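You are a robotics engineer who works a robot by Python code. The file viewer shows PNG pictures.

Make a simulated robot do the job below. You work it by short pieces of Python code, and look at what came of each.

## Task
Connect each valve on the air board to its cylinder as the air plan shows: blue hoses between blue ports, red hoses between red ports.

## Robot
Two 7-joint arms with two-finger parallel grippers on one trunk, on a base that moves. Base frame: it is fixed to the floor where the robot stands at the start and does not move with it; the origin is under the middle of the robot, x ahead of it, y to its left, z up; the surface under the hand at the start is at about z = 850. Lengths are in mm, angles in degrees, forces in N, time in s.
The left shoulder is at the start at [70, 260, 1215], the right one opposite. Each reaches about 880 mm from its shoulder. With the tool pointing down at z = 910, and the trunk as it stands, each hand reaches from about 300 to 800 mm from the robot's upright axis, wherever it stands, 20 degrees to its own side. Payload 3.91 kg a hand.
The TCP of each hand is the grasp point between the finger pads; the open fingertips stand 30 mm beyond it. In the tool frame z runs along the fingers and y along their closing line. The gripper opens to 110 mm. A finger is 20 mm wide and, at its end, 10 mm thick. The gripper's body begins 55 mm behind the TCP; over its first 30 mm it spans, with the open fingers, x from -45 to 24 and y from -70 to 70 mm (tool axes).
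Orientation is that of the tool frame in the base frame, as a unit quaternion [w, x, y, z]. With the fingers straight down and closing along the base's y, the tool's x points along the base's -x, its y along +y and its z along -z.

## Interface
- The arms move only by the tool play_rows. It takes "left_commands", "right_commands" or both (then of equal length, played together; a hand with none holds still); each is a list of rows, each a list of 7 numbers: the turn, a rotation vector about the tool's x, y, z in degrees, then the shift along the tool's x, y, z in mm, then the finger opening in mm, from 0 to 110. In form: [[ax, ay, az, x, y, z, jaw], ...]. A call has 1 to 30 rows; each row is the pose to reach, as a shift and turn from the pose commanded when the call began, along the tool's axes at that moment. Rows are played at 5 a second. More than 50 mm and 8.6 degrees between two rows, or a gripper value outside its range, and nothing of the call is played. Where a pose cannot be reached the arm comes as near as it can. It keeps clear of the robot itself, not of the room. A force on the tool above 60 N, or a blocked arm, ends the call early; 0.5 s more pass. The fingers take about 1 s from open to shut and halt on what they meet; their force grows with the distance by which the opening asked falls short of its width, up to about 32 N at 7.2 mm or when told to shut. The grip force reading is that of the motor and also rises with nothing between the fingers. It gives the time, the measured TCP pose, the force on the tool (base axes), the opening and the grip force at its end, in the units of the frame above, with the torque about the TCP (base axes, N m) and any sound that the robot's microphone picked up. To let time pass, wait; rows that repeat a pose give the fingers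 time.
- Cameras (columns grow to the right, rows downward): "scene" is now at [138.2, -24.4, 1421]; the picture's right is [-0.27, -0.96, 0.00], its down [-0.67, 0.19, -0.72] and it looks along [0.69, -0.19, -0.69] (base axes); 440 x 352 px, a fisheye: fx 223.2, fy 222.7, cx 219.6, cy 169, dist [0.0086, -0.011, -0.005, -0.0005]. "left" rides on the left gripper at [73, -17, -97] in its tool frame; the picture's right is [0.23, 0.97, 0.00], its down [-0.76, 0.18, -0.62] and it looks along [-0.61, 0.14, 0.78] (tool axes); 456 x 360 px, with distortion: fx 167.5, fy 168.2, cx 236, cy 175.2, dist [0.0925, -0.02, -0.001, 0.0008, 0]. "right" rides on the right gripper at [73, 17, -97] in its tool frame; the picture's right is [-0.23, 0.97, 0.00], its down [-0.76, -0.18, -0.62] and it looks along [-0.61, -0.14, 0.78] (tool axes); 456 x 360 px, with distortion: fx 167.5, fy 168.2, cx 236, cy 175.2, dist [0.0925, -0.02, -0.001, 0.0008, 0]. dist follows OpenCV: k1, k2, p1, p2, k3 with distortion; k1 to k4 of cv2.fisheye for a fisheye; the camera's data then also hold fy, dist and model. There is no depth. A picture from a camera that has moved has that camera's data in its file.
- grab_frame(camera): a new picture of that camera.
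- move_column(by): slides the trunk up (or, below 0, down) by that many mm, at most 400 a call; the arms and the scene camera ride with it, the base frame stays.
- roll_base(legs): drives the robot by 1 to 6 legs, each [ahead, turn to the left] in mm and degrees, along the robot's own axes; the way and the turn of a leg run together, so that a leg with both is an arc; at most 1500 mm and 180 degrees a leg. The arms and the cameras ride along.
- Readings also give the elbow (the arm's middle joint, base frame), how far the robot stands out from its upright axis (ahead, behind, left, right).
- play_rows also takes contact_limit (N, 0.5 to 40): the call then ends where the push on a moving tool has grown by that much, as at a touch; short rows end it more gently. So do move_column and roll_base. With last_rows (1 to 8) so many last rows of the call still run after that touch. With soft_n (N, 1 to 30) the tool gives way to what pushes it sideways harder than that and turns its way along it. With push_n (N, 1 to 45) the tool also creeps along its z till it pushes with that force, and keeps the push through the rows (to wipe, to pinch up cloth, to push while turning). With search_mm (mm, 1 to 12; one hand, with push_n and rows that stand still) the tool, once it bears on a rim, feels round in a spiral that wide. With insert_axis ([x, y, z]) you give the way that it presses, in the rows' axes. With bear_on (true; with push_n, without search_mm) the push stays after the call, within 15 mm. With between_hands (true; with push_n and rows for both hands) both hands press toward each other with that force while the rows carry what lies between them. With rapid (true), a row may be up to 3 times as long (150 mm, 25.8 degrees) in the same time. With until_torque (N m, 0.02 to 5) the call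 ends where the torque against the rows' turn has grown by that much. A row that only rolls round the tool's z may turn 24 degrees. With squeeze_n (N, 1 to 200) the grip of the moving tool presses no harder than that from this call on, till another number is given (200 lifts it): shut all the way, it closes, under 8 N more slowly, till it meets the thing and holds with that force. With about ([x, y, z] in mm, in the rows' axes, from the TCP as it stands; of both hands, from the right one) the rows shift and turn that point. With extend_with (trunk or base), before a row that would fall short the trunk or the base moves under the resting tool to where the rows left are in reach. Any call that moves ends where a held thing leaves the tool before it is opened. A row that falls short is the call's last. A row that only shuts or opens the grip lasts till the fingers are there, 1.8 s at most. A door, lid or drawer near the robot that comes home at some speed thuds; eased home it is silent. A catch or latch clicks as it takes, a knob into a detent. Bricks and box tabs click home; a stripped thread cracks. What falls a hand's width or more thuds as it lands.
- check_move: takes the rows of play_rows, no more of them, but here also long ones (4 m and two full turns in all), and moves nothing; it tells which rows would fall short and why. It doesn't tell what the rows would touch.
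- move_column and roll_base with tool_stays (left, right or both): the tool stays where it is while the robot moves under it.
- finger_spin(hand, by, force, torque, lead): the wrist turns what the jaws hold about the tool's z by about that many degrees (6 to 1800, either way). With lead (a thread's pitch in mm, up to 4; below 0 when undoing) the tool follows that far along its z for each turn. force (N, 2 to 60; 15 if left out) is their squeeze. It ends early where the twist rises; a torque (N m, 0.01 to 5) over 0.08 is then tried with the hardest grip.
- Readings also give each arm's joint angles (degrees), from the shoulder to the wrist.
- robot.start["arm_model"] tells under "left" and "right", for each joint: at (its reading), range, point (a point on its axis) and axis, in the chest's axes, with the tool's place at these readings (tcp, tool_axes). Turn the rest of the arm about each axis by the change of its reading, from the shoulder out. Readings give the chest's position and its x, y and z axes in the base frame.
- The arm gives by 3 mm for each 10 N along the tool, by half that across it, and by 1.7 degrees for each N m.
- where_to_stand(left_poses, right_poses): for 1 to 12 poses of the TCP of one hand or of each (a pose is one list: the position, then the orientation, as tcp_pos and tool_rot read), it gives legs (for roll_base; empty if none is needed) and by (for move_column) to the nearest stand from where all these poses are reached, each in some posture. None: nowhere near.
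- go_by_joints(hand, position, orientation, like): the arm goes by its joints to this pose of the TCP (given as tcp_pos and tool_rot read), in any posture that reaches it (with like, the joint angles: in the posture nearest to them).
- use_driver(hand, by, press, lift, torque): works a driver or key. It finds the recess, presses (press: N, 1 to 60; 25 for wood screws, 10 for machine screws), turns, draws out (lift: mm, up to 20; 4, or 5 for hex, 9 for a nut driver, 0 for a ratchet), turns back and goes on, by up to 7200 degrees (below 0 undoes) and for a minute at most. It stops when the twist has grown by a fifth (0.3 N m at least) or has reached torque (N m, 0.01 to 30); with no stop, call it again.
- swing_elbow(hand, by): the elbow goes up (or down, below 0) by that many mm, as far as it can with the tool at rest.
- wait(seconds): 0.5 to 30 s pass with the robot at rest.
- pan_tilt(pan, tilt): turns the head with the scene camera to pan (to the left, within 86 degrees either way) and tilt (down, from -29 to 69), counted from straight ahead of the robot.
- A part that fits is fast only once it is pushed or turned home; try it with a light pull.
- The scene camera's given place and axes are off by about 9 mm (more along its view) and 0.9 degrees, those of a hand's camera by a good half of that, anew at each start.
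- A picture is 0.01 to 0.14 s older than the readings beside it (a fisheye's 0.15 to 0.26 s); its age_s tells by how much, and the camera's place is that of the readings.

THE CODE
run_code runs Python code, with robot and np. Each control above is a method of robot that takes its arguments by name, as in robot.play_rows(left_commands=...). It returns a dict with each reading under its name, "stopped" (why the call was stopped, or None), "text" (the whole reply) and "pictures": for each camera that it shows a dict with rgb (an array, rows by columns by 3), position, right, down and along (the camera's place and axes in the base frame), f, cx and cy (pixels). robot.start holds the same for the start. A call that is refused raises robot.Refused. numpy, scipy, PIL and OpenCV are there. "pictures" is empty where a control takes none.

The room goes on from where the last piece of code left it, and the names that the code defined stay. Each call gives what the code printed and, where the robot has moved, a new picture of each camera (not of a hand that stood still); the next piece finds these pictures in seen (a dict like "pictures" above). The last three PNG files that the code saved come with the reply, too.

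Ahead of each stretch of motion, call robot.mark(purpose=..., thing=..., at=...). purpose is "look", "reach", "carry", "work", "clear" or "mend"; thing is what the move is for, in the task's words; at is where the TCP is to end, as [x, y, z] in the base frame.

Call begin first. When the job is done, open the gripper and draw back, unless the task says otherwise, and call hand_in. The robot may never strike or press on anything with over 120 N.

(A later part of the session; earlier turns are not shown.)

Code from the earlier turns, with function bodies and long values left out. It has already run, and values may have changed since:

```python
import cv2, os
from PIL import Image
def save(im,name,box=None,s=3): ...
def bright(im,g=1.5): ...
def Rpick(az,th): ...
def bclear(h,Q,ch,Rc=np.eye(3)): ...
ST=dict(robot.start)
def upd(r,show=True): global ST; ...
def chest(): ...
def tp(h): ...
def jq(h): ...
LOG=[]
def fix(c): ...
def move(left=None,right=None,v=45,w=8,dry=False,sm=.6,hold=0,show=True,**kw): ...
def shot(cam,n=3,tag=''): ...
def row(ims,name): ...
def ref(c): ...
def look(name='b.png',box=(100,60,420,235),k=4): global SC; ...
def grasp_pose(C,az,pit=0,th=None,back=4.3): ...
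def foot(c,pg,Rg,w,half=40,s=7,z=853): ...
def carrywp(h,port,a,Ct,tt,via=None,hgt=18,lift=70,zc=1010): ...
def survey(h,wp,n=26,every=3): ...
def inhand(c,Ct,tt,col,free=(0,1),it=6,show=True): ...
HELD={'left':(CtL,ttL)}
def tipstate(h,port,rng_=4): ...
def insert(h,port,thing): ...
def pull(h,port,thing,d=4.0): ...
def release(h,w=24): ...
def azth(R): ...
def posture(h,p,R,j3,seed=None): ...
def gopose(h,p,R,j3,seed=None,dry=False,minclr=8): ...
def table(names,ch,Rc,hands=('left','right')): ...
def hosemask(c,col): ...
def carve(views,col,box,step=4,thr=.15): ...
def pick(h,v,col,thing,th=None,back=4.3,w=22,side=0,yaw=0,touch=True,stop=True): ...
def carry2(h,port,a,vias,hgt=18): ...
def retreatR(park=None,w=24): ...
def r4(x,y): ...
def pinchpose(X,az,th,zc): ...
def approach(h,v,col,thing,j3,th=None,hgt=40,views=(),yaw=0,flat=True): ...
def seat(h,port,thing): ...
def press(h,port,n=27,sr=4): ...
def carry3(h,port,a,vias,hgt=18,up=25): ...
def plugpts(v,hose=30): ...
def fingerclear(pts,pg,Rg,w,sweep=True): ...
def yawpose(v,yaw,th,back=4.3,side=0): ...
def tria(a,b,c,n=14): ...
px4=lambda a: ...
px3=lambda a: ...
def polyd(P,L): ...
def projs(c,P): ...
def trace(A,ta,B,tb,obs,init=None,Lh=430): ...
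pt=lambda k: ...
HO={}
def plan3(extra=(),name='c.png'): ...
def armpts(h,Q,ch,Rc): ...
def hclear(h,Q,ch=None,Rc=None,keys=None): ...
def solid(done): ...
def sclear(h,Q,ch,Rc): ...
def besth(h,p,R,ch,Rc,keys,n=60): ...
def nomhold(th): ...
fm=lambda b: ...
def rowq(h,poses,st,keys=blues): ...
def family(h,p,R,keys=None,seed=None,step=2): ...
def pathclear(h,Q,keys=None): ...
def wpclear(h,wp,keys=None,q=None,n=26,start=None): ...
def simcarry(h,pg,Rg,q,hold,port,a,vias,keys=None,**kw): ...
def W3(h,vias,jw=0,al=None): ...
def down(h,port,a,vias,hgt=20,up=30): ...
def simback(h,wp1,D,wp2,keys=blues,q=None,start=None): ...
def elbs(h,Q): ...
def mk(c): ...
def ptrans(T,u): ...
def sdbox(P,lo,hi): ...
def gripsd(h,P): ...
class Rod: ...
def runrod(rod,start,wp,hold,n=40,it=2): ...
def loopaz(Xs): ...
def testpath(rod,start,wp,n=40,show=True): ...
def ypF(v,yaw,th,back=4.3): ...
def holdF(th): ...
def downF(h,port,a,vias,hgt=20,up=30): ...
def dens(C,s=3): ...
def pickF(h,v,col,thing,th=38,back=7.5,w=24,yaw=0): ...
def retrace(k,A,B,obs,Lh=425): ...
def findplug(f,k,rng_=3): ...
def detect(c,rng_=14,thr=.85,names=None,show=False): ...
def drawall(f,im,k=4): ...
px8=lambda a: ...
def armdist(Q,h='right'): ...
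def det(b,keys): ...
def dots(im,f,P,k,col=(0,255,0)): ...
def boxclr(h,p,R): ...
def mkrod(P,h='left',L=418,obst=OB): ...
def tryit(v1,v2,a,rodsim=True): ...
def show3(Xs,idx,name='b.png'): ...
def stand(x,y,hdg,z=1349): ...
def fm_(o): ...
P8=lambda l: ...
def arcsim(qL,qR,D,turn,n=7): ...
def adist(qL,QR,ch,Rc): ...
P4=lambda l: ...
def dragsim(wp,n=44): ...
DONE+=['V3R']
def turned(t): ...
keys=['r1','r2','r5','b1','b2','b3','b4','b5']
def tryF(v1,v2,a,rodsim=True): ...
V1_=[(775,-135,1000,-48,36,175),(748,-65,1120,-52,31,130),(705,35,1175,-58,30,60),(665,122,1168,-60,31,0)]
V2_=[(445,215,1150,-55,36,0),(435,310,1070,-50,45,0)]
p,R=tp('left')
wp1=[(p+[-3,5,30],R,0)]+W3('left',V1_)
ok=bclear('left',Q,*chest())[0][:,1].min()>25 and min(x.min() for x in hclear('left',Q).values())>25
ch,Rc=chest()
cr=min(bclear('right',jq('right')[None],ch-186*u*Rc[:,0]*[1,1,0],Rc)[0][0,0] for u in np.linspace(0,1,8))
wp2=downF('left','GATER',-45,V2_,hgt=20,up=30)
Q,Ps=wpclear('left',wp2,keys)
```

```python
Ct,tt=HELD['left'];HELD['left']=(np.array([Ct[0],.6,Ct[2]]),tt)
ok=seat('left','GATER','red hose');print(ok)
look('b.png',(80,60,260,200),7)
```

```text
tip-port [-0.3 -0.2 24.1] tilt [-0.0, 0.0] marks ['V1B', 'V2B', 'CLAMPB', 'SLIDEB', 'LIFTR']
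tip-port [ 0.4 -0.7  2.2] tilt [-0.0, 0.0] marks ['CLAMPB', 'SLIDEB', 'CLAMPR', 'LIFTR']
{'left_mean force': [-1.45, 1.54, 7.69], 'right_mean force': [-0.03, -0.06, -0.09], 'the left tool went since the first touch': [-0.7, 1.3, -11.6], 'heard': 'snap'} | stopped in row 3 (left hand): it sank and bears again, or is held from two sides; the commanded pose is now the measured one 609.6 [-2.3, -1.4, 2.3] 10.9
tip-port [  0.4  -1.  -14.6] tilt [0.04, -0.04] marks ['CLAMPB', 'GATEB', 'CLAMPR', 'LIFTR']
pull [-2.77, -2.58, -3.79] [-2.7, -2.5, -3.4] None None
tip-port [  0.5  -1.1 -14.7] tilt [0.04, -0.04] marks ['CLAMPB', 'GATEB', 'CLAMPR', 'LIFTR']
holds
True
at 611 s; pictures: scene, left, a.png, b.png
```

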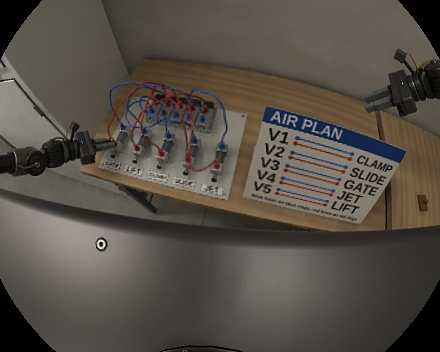

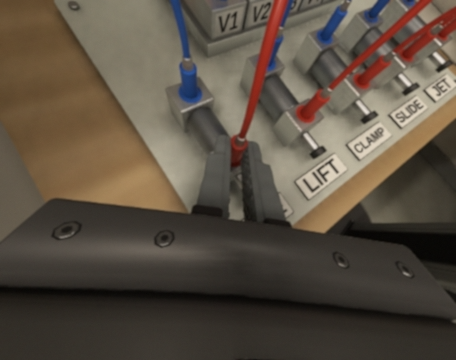

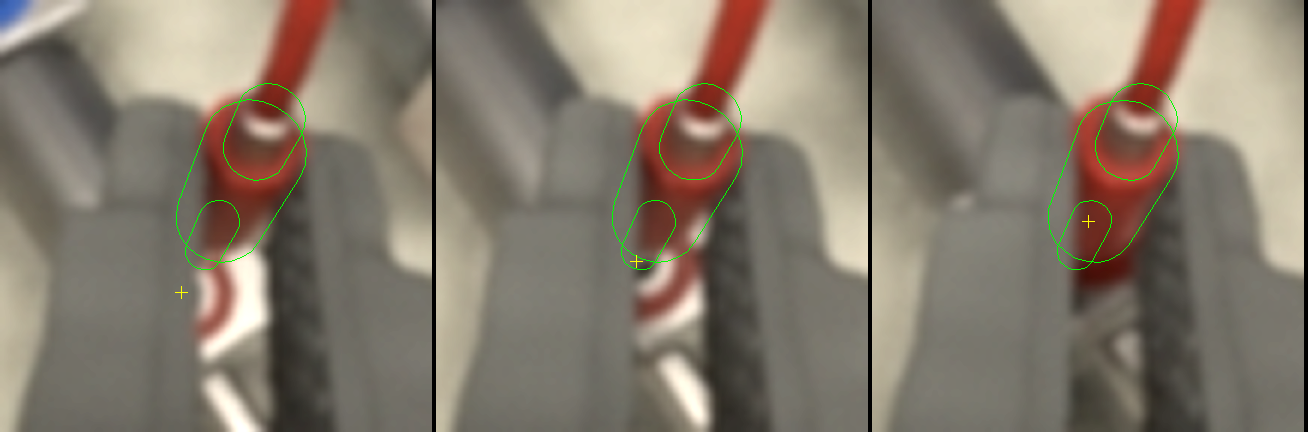

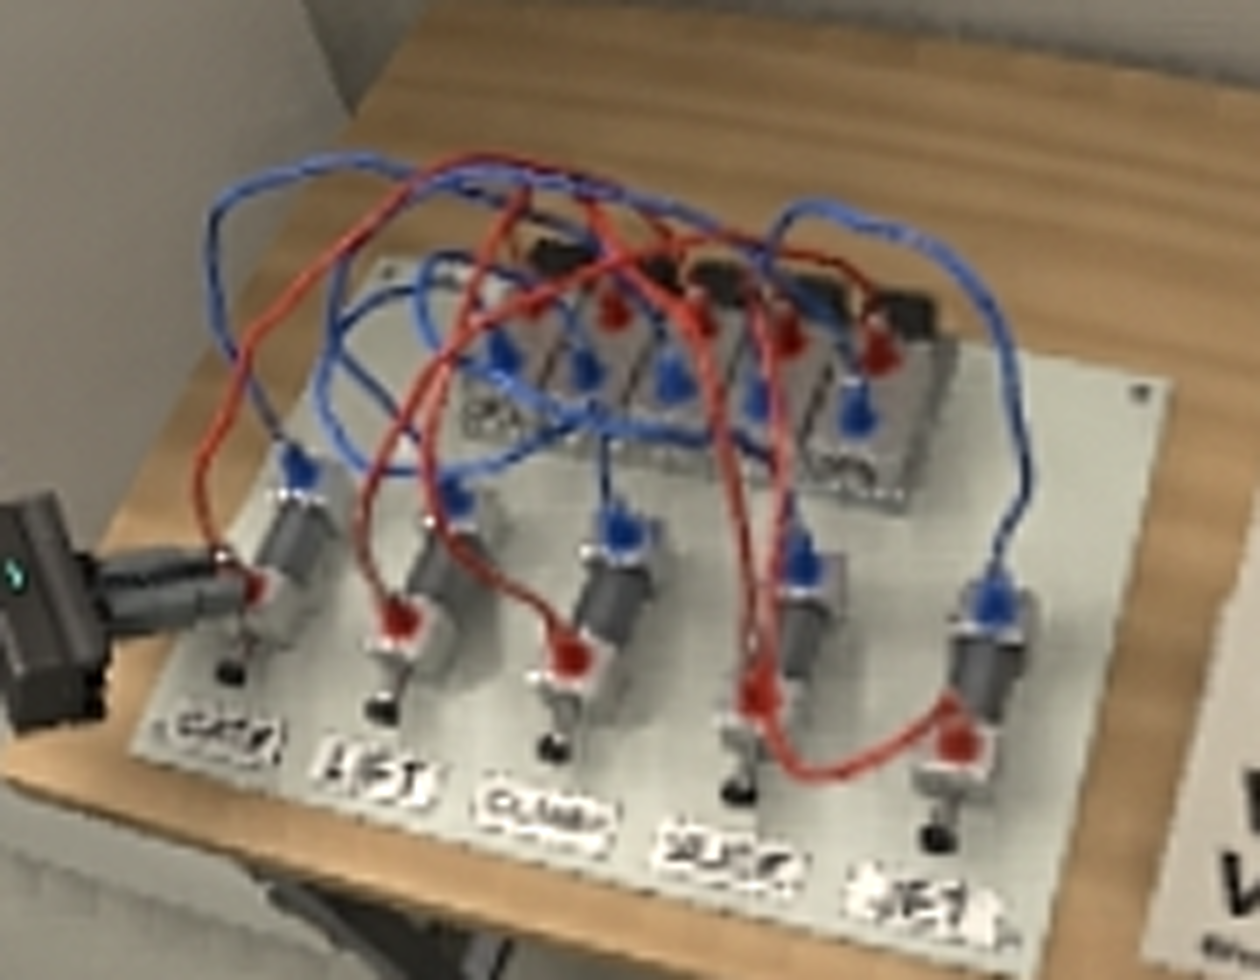

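```python
DONE+=['GATER'];p,R=tp('left')
wp=[(p-R[:,2]*48,R,24),(np.array([395,365,1020.]),Rpick(-45,50),40),(np.array([380,340,1075.]),Rpick(-42,48),50)]
Q,Ps=wpclear('left',wp,keys);print(bclear('left',Q,*chest())[1][::5].round());move(left=wp,dry=True)
robot.mark(purpose='clear',thing='red hose in GATE',at=list(wp[-1][0]))
release('left',24)
p,R=tp('left');wp[0]=(p-R[:,2]*48,R,24)
move(left=wp,v=40)
cE=shot('left',4);print(detect(cE,3));f=fix(ref(cE))
im=bright(cv2.resize(cE['rgb'],None,fx=4,fy=4,interpolation=cv2.INTER_CUBIC),1.2);Image.fromarray(im[:900,400:1824]).save('c.png')
drawall(f,im);Image.fromarray(im[:900,400:1824]).save('a.png')
look('b.png',(80,60,260,200),7)
```

```text
ok  clr [465. 109. 275. 525.] so 67 jm [90. 47. 26. 13. 60. 95. 48.] {'r1': (155, 25), 'r2': (242, 0), 'r5': (90, 0), 'b1': (124, 23), 'b2': (174, 25), 'b3': (70, 0), 'b4': (283, 0), 'b5': (120, 0)} of 26 q [  80.  100. -107.  131.  -24.    3. -114.]
[[ 166.  542. 1279.]
 [ 136.  549. 1299.]
 [ 103.  553. 1318.]
 [  73.  553. 1332.]
 [  47.  551. 1340.]
 [  29.  548. 1345.]]
pred left 6 rows ok True minclr [465. 111. 275.  32. 533.] q [  82.  100. -108.  131.  -24.    3. -114.] elb [  28.  548. 1343.] jmarg [88. 47. 26. 13. 60. 96. 48.]
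every row is in reach
open 24.0 [0.8, -0.1, 0.1]
left [ 379.1  340.2 1076.5] err [-0.9  0.2  1.5] [ 0.2 -0.   0.2] q [  77.  100. -104.  132.  -23.    2. -114.] elb [  28.  548. 1348.] clr [465. 179. 274. 192. 595.] F [0.2, 0.5, -0.1] w 49.7 0.0
t 614.0 stopped None chest z 1348.0 {"left joints allow a turn about the tool's z of": [50.0, -280.0]}
{'V3B': array([233.5,  28.1]), 'V4B': array([254.8,  20.1]), 'SLIDEB': array([292.1,  54.9]), 'SLIDER': array([308.9,  85.2])}
at 614 s; pictures: scene, left, c.png, a.png, b.png
```

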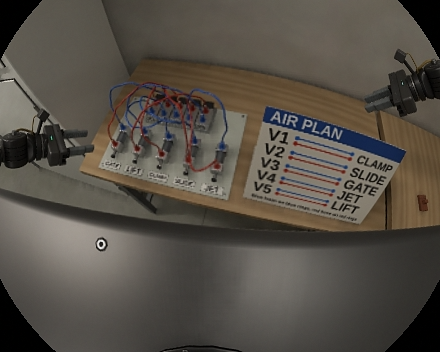

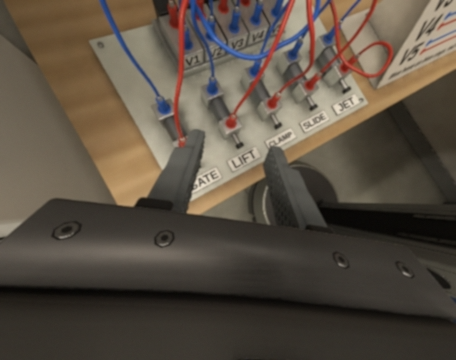

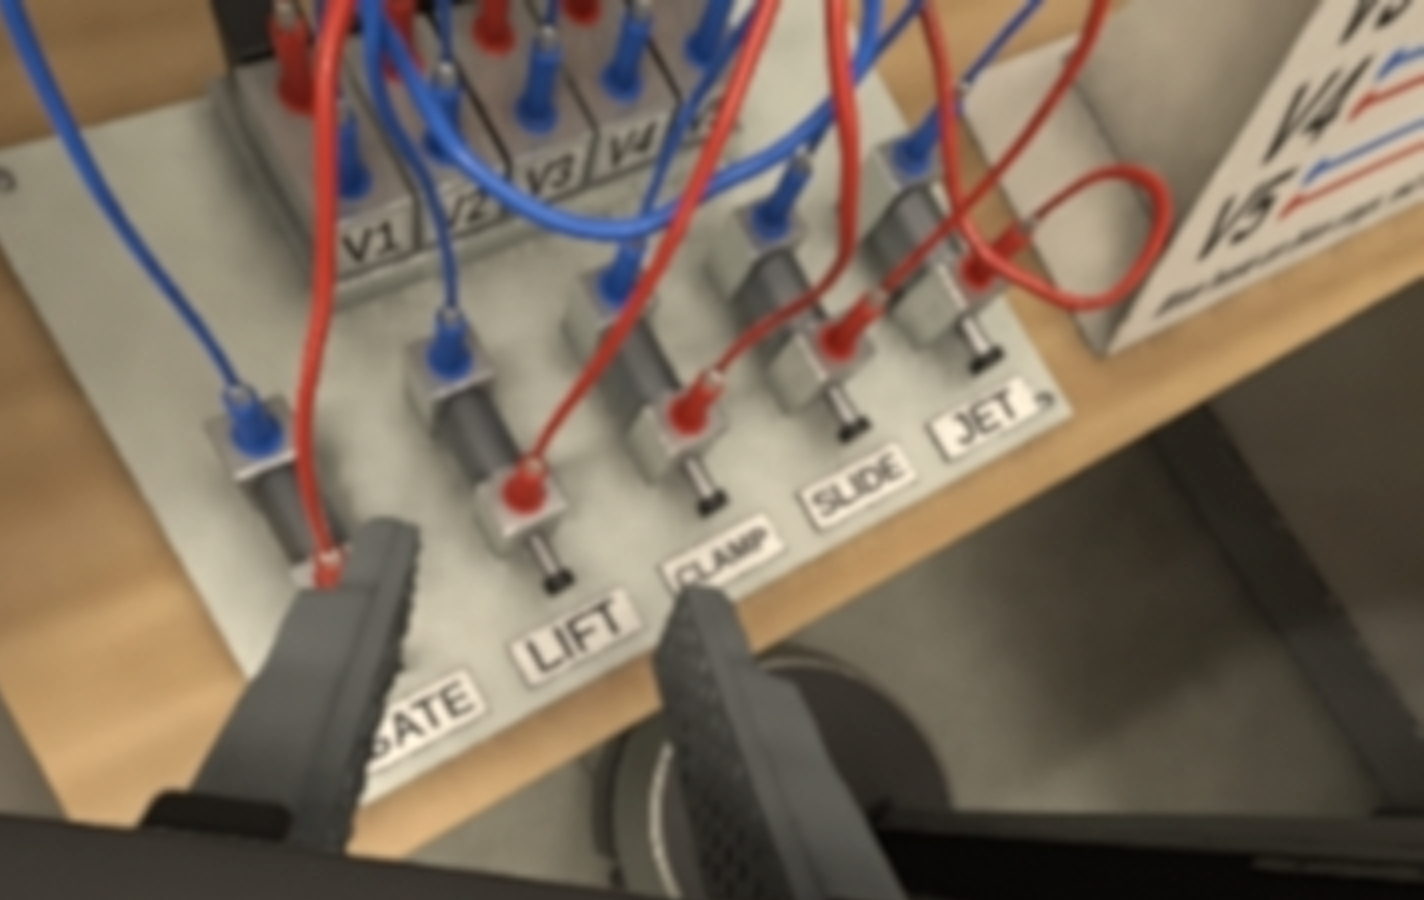

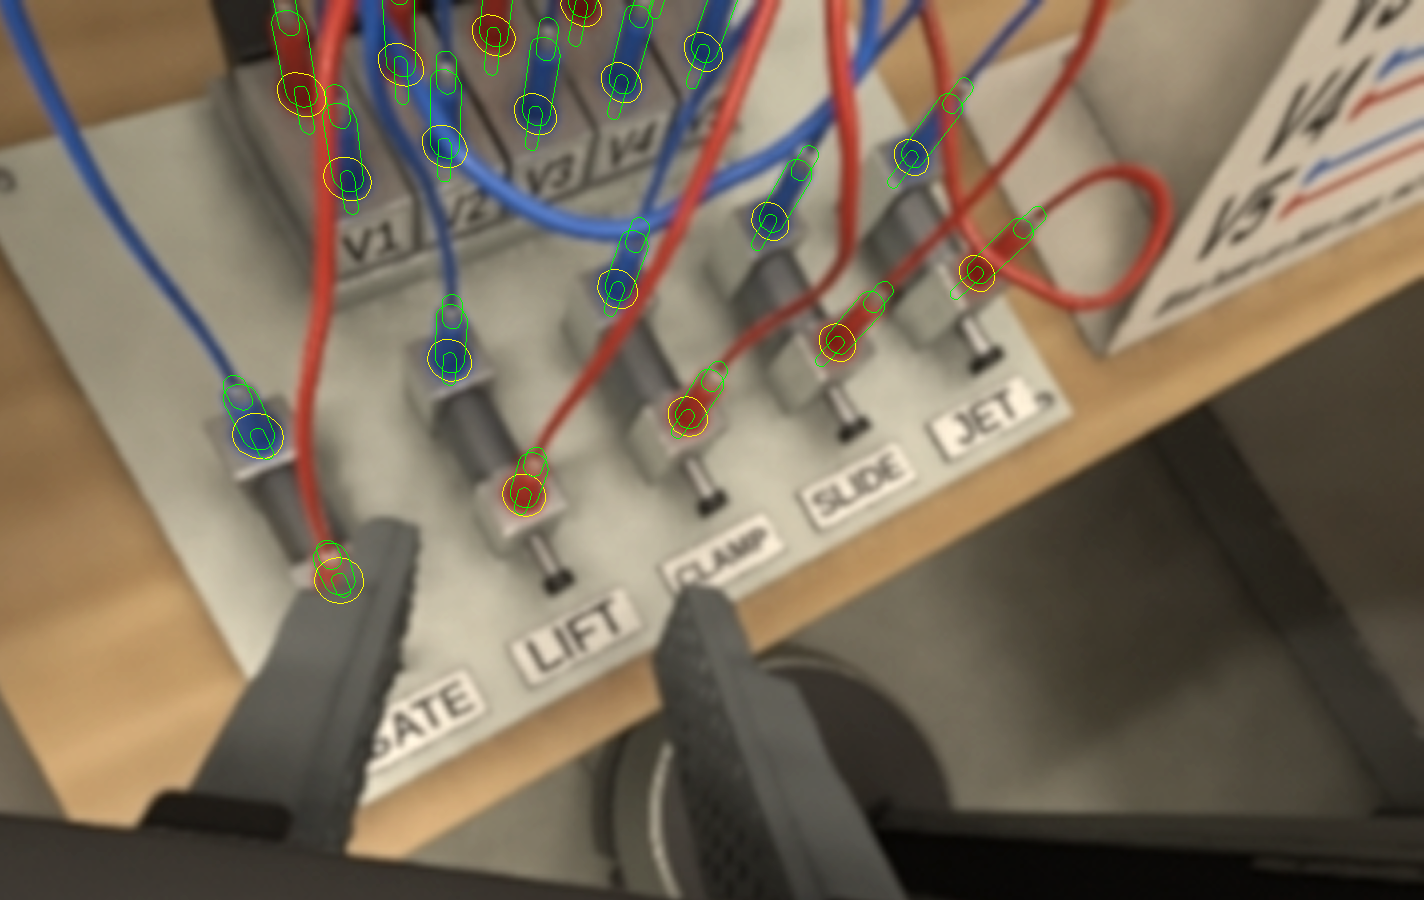

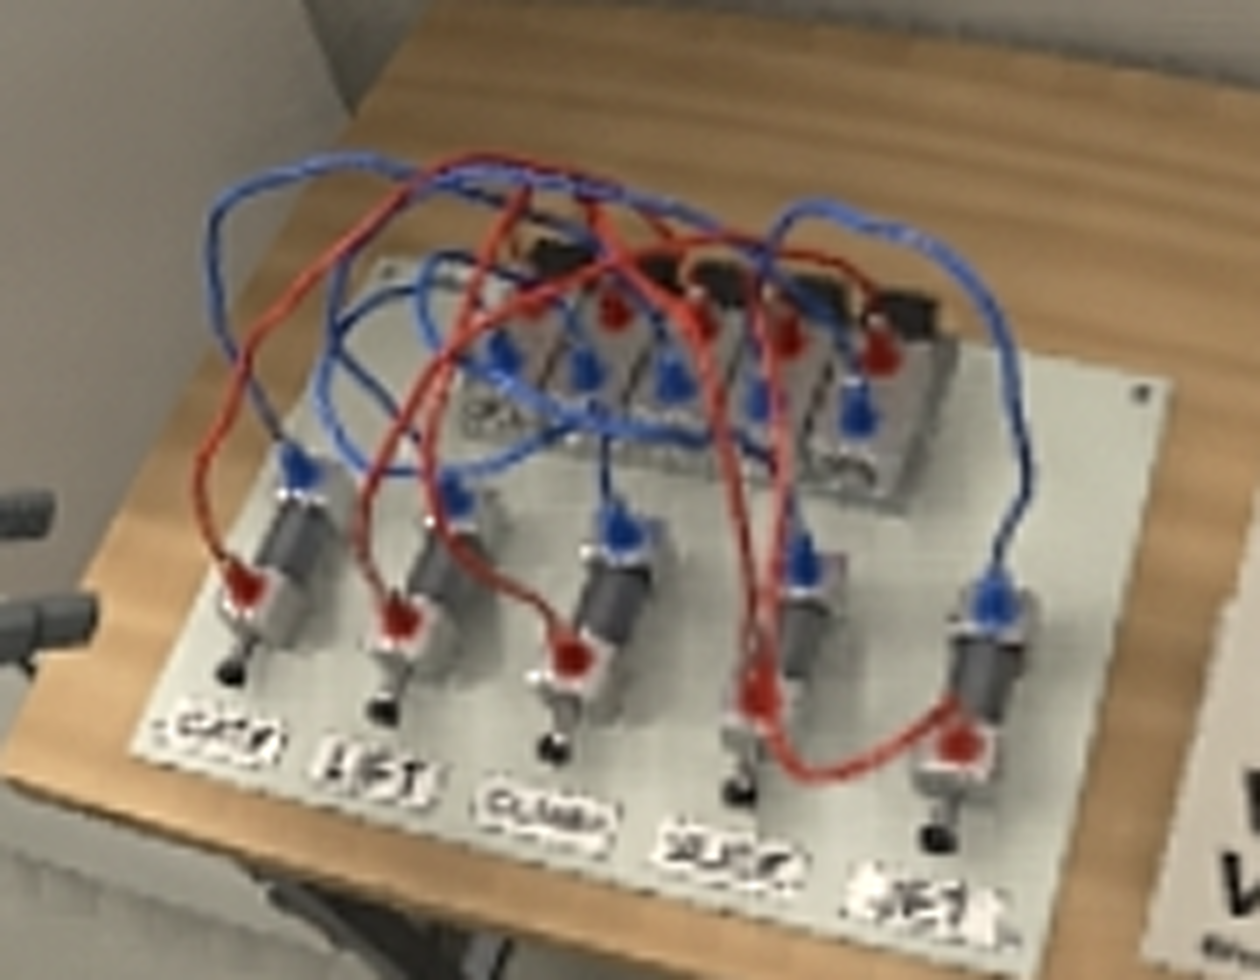

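```python
print(len(DONE),sorted(DONE))
k=10;im=bright(cv2.resize(SC['rgb'],None,fx=k,fy=k,interpolation=cv2.INTER_CUBIC),1.4);drawall(SC,im,k);Image.fromarray(im[800:1900,1000:2400]).save('a.png')
save(bright(SC['rgb'],1.4),'b.png',(235,100,415,230),7)
cs=[c_ for c_ in LOG if c_['cam']=='left' and abs(c_['tp'][0][0]-483)<6 and abs(c_['tp'][0][1]-104)<6]
c_=cs[-1];k=7;im=bright(cv2.resize(c_['rgb'],None,fx=k,fy=k,interpolation=cv2.INTER_CUBIC),1.5);im0=im.copy();DONE.remove('GATER');drawall(fix(c_),im,k);DONE.append('GATER')
Image.fromarray(np.hstack([im0[400:1300,500:1400],im[400:1300,500:1400]])).save('c.png')
print(ST['left_wrist_force'],ST['right_wrist_force'],ST['left_gripper_width'],ST['right_gripper_width'],{k_:round(float(x[0])) for k_,x in hclear('left',jq('left')).items()})
```

```text
20 ['CLAMPB', 'CLAMPR', 'GATEB', 'GATER', 'JETB', 'JETR', 'LIFTB', 'LIFTR', 'SLIDEB', 'SLIDER', 'V1B', 'V1R', 'V2B', 'V2R', 'V3B', 'V3R', 'V4B', 'V4R', 'V5B', 'V5R']
[0.2, 0.5, -0.1] [0.6, -0.4, 0.3] 49.7 23.7 {'b3': 170, 'b1': 126, 'b2': 176, 'b4': 315, 'r2': 259, 'r4': 293, 'r1': 156, 'b5': 164, 'r5': 138}
at 614 s; pictures: a.png, b.png, c.png
```

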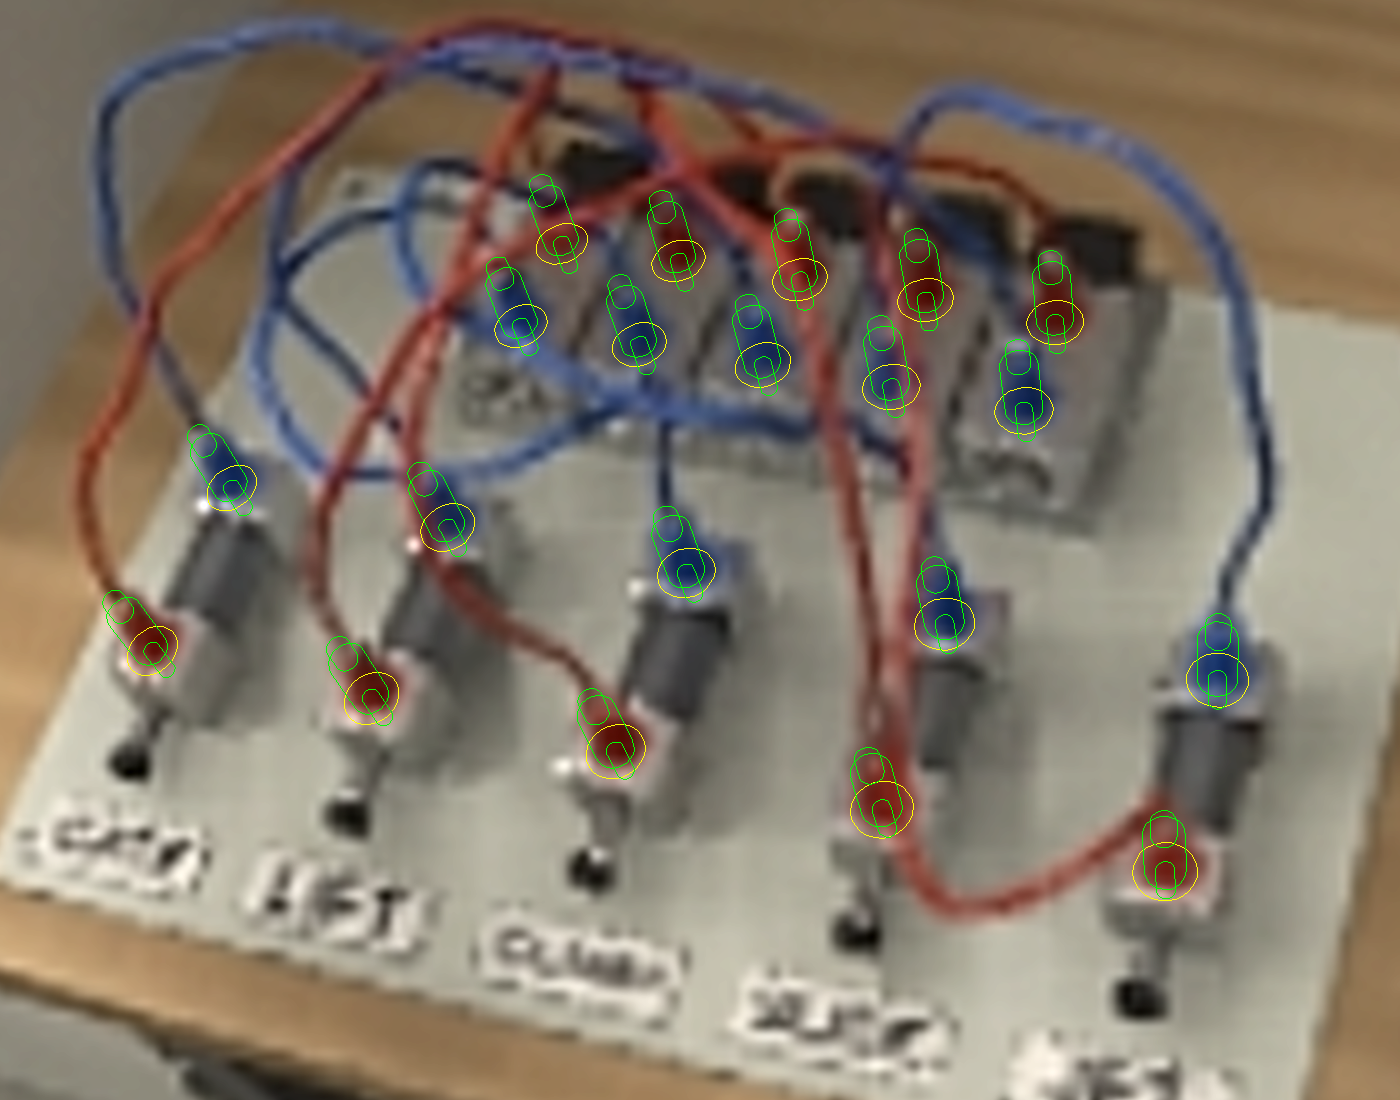

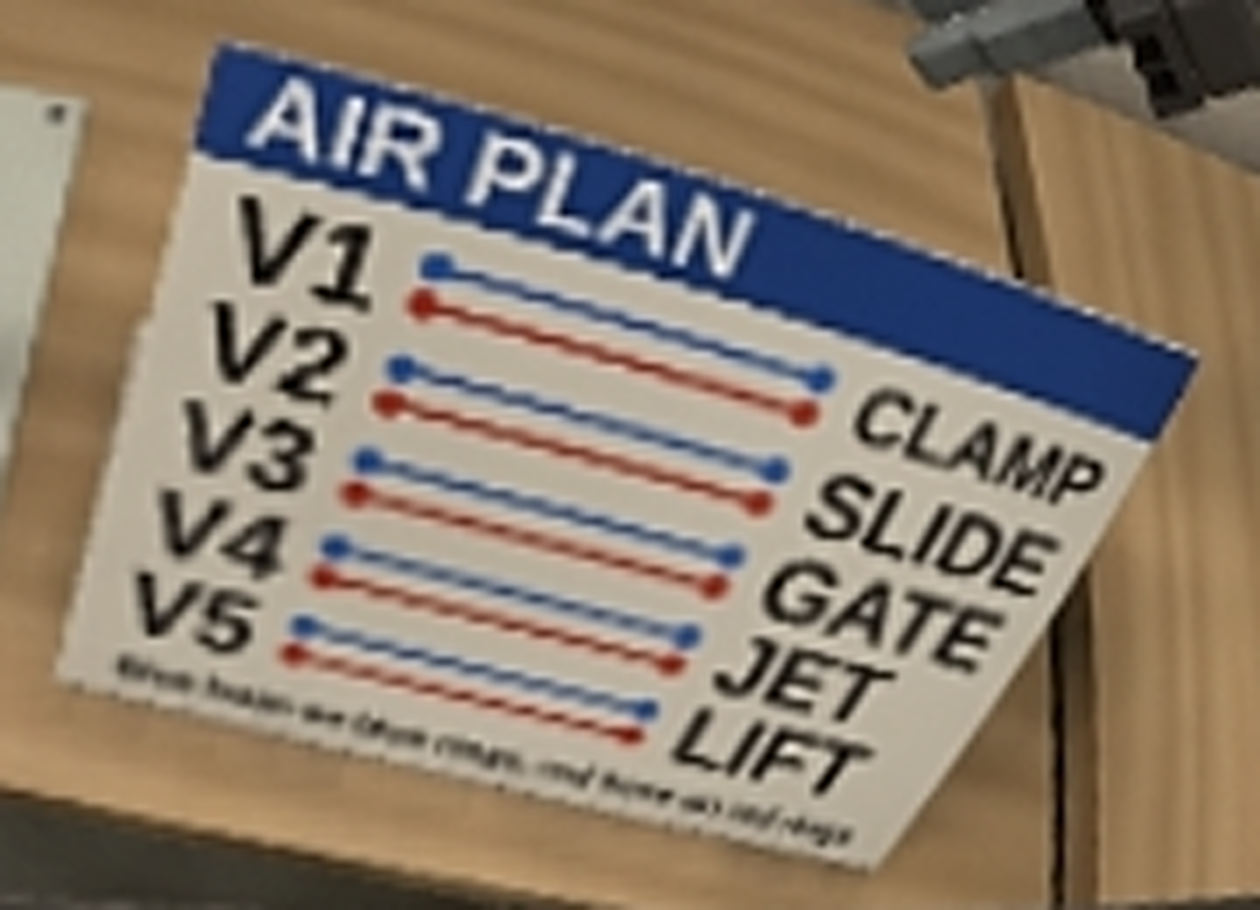

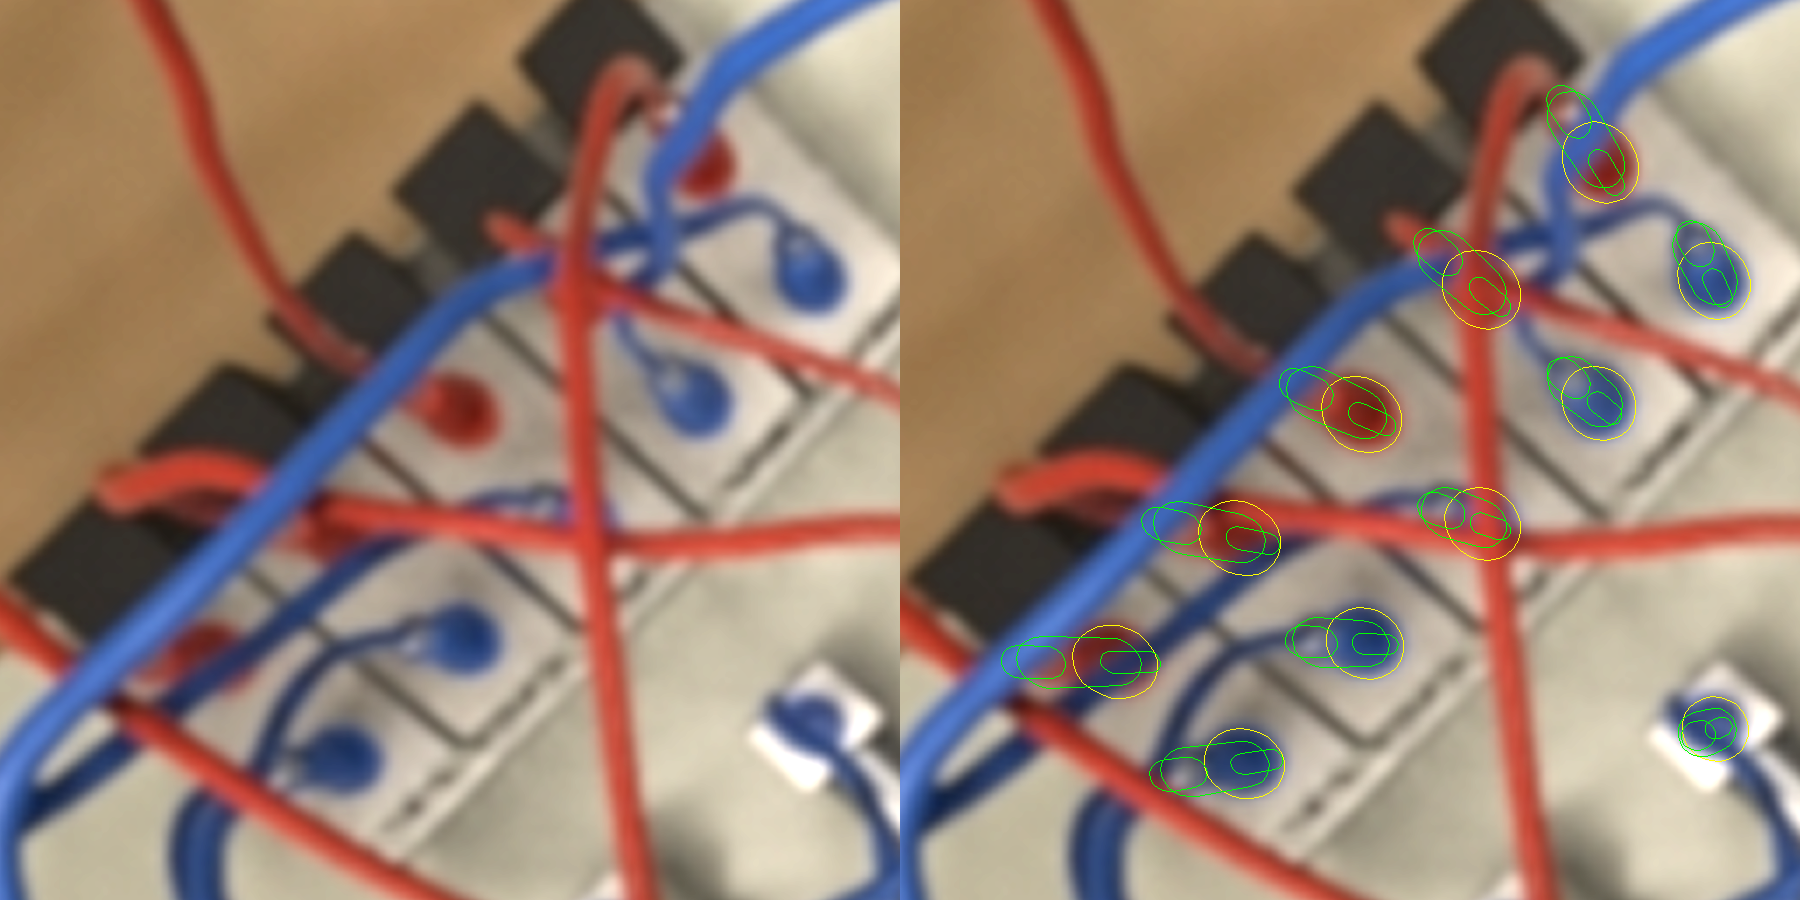

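Request:
hand_in()

```text
Handed in.
```

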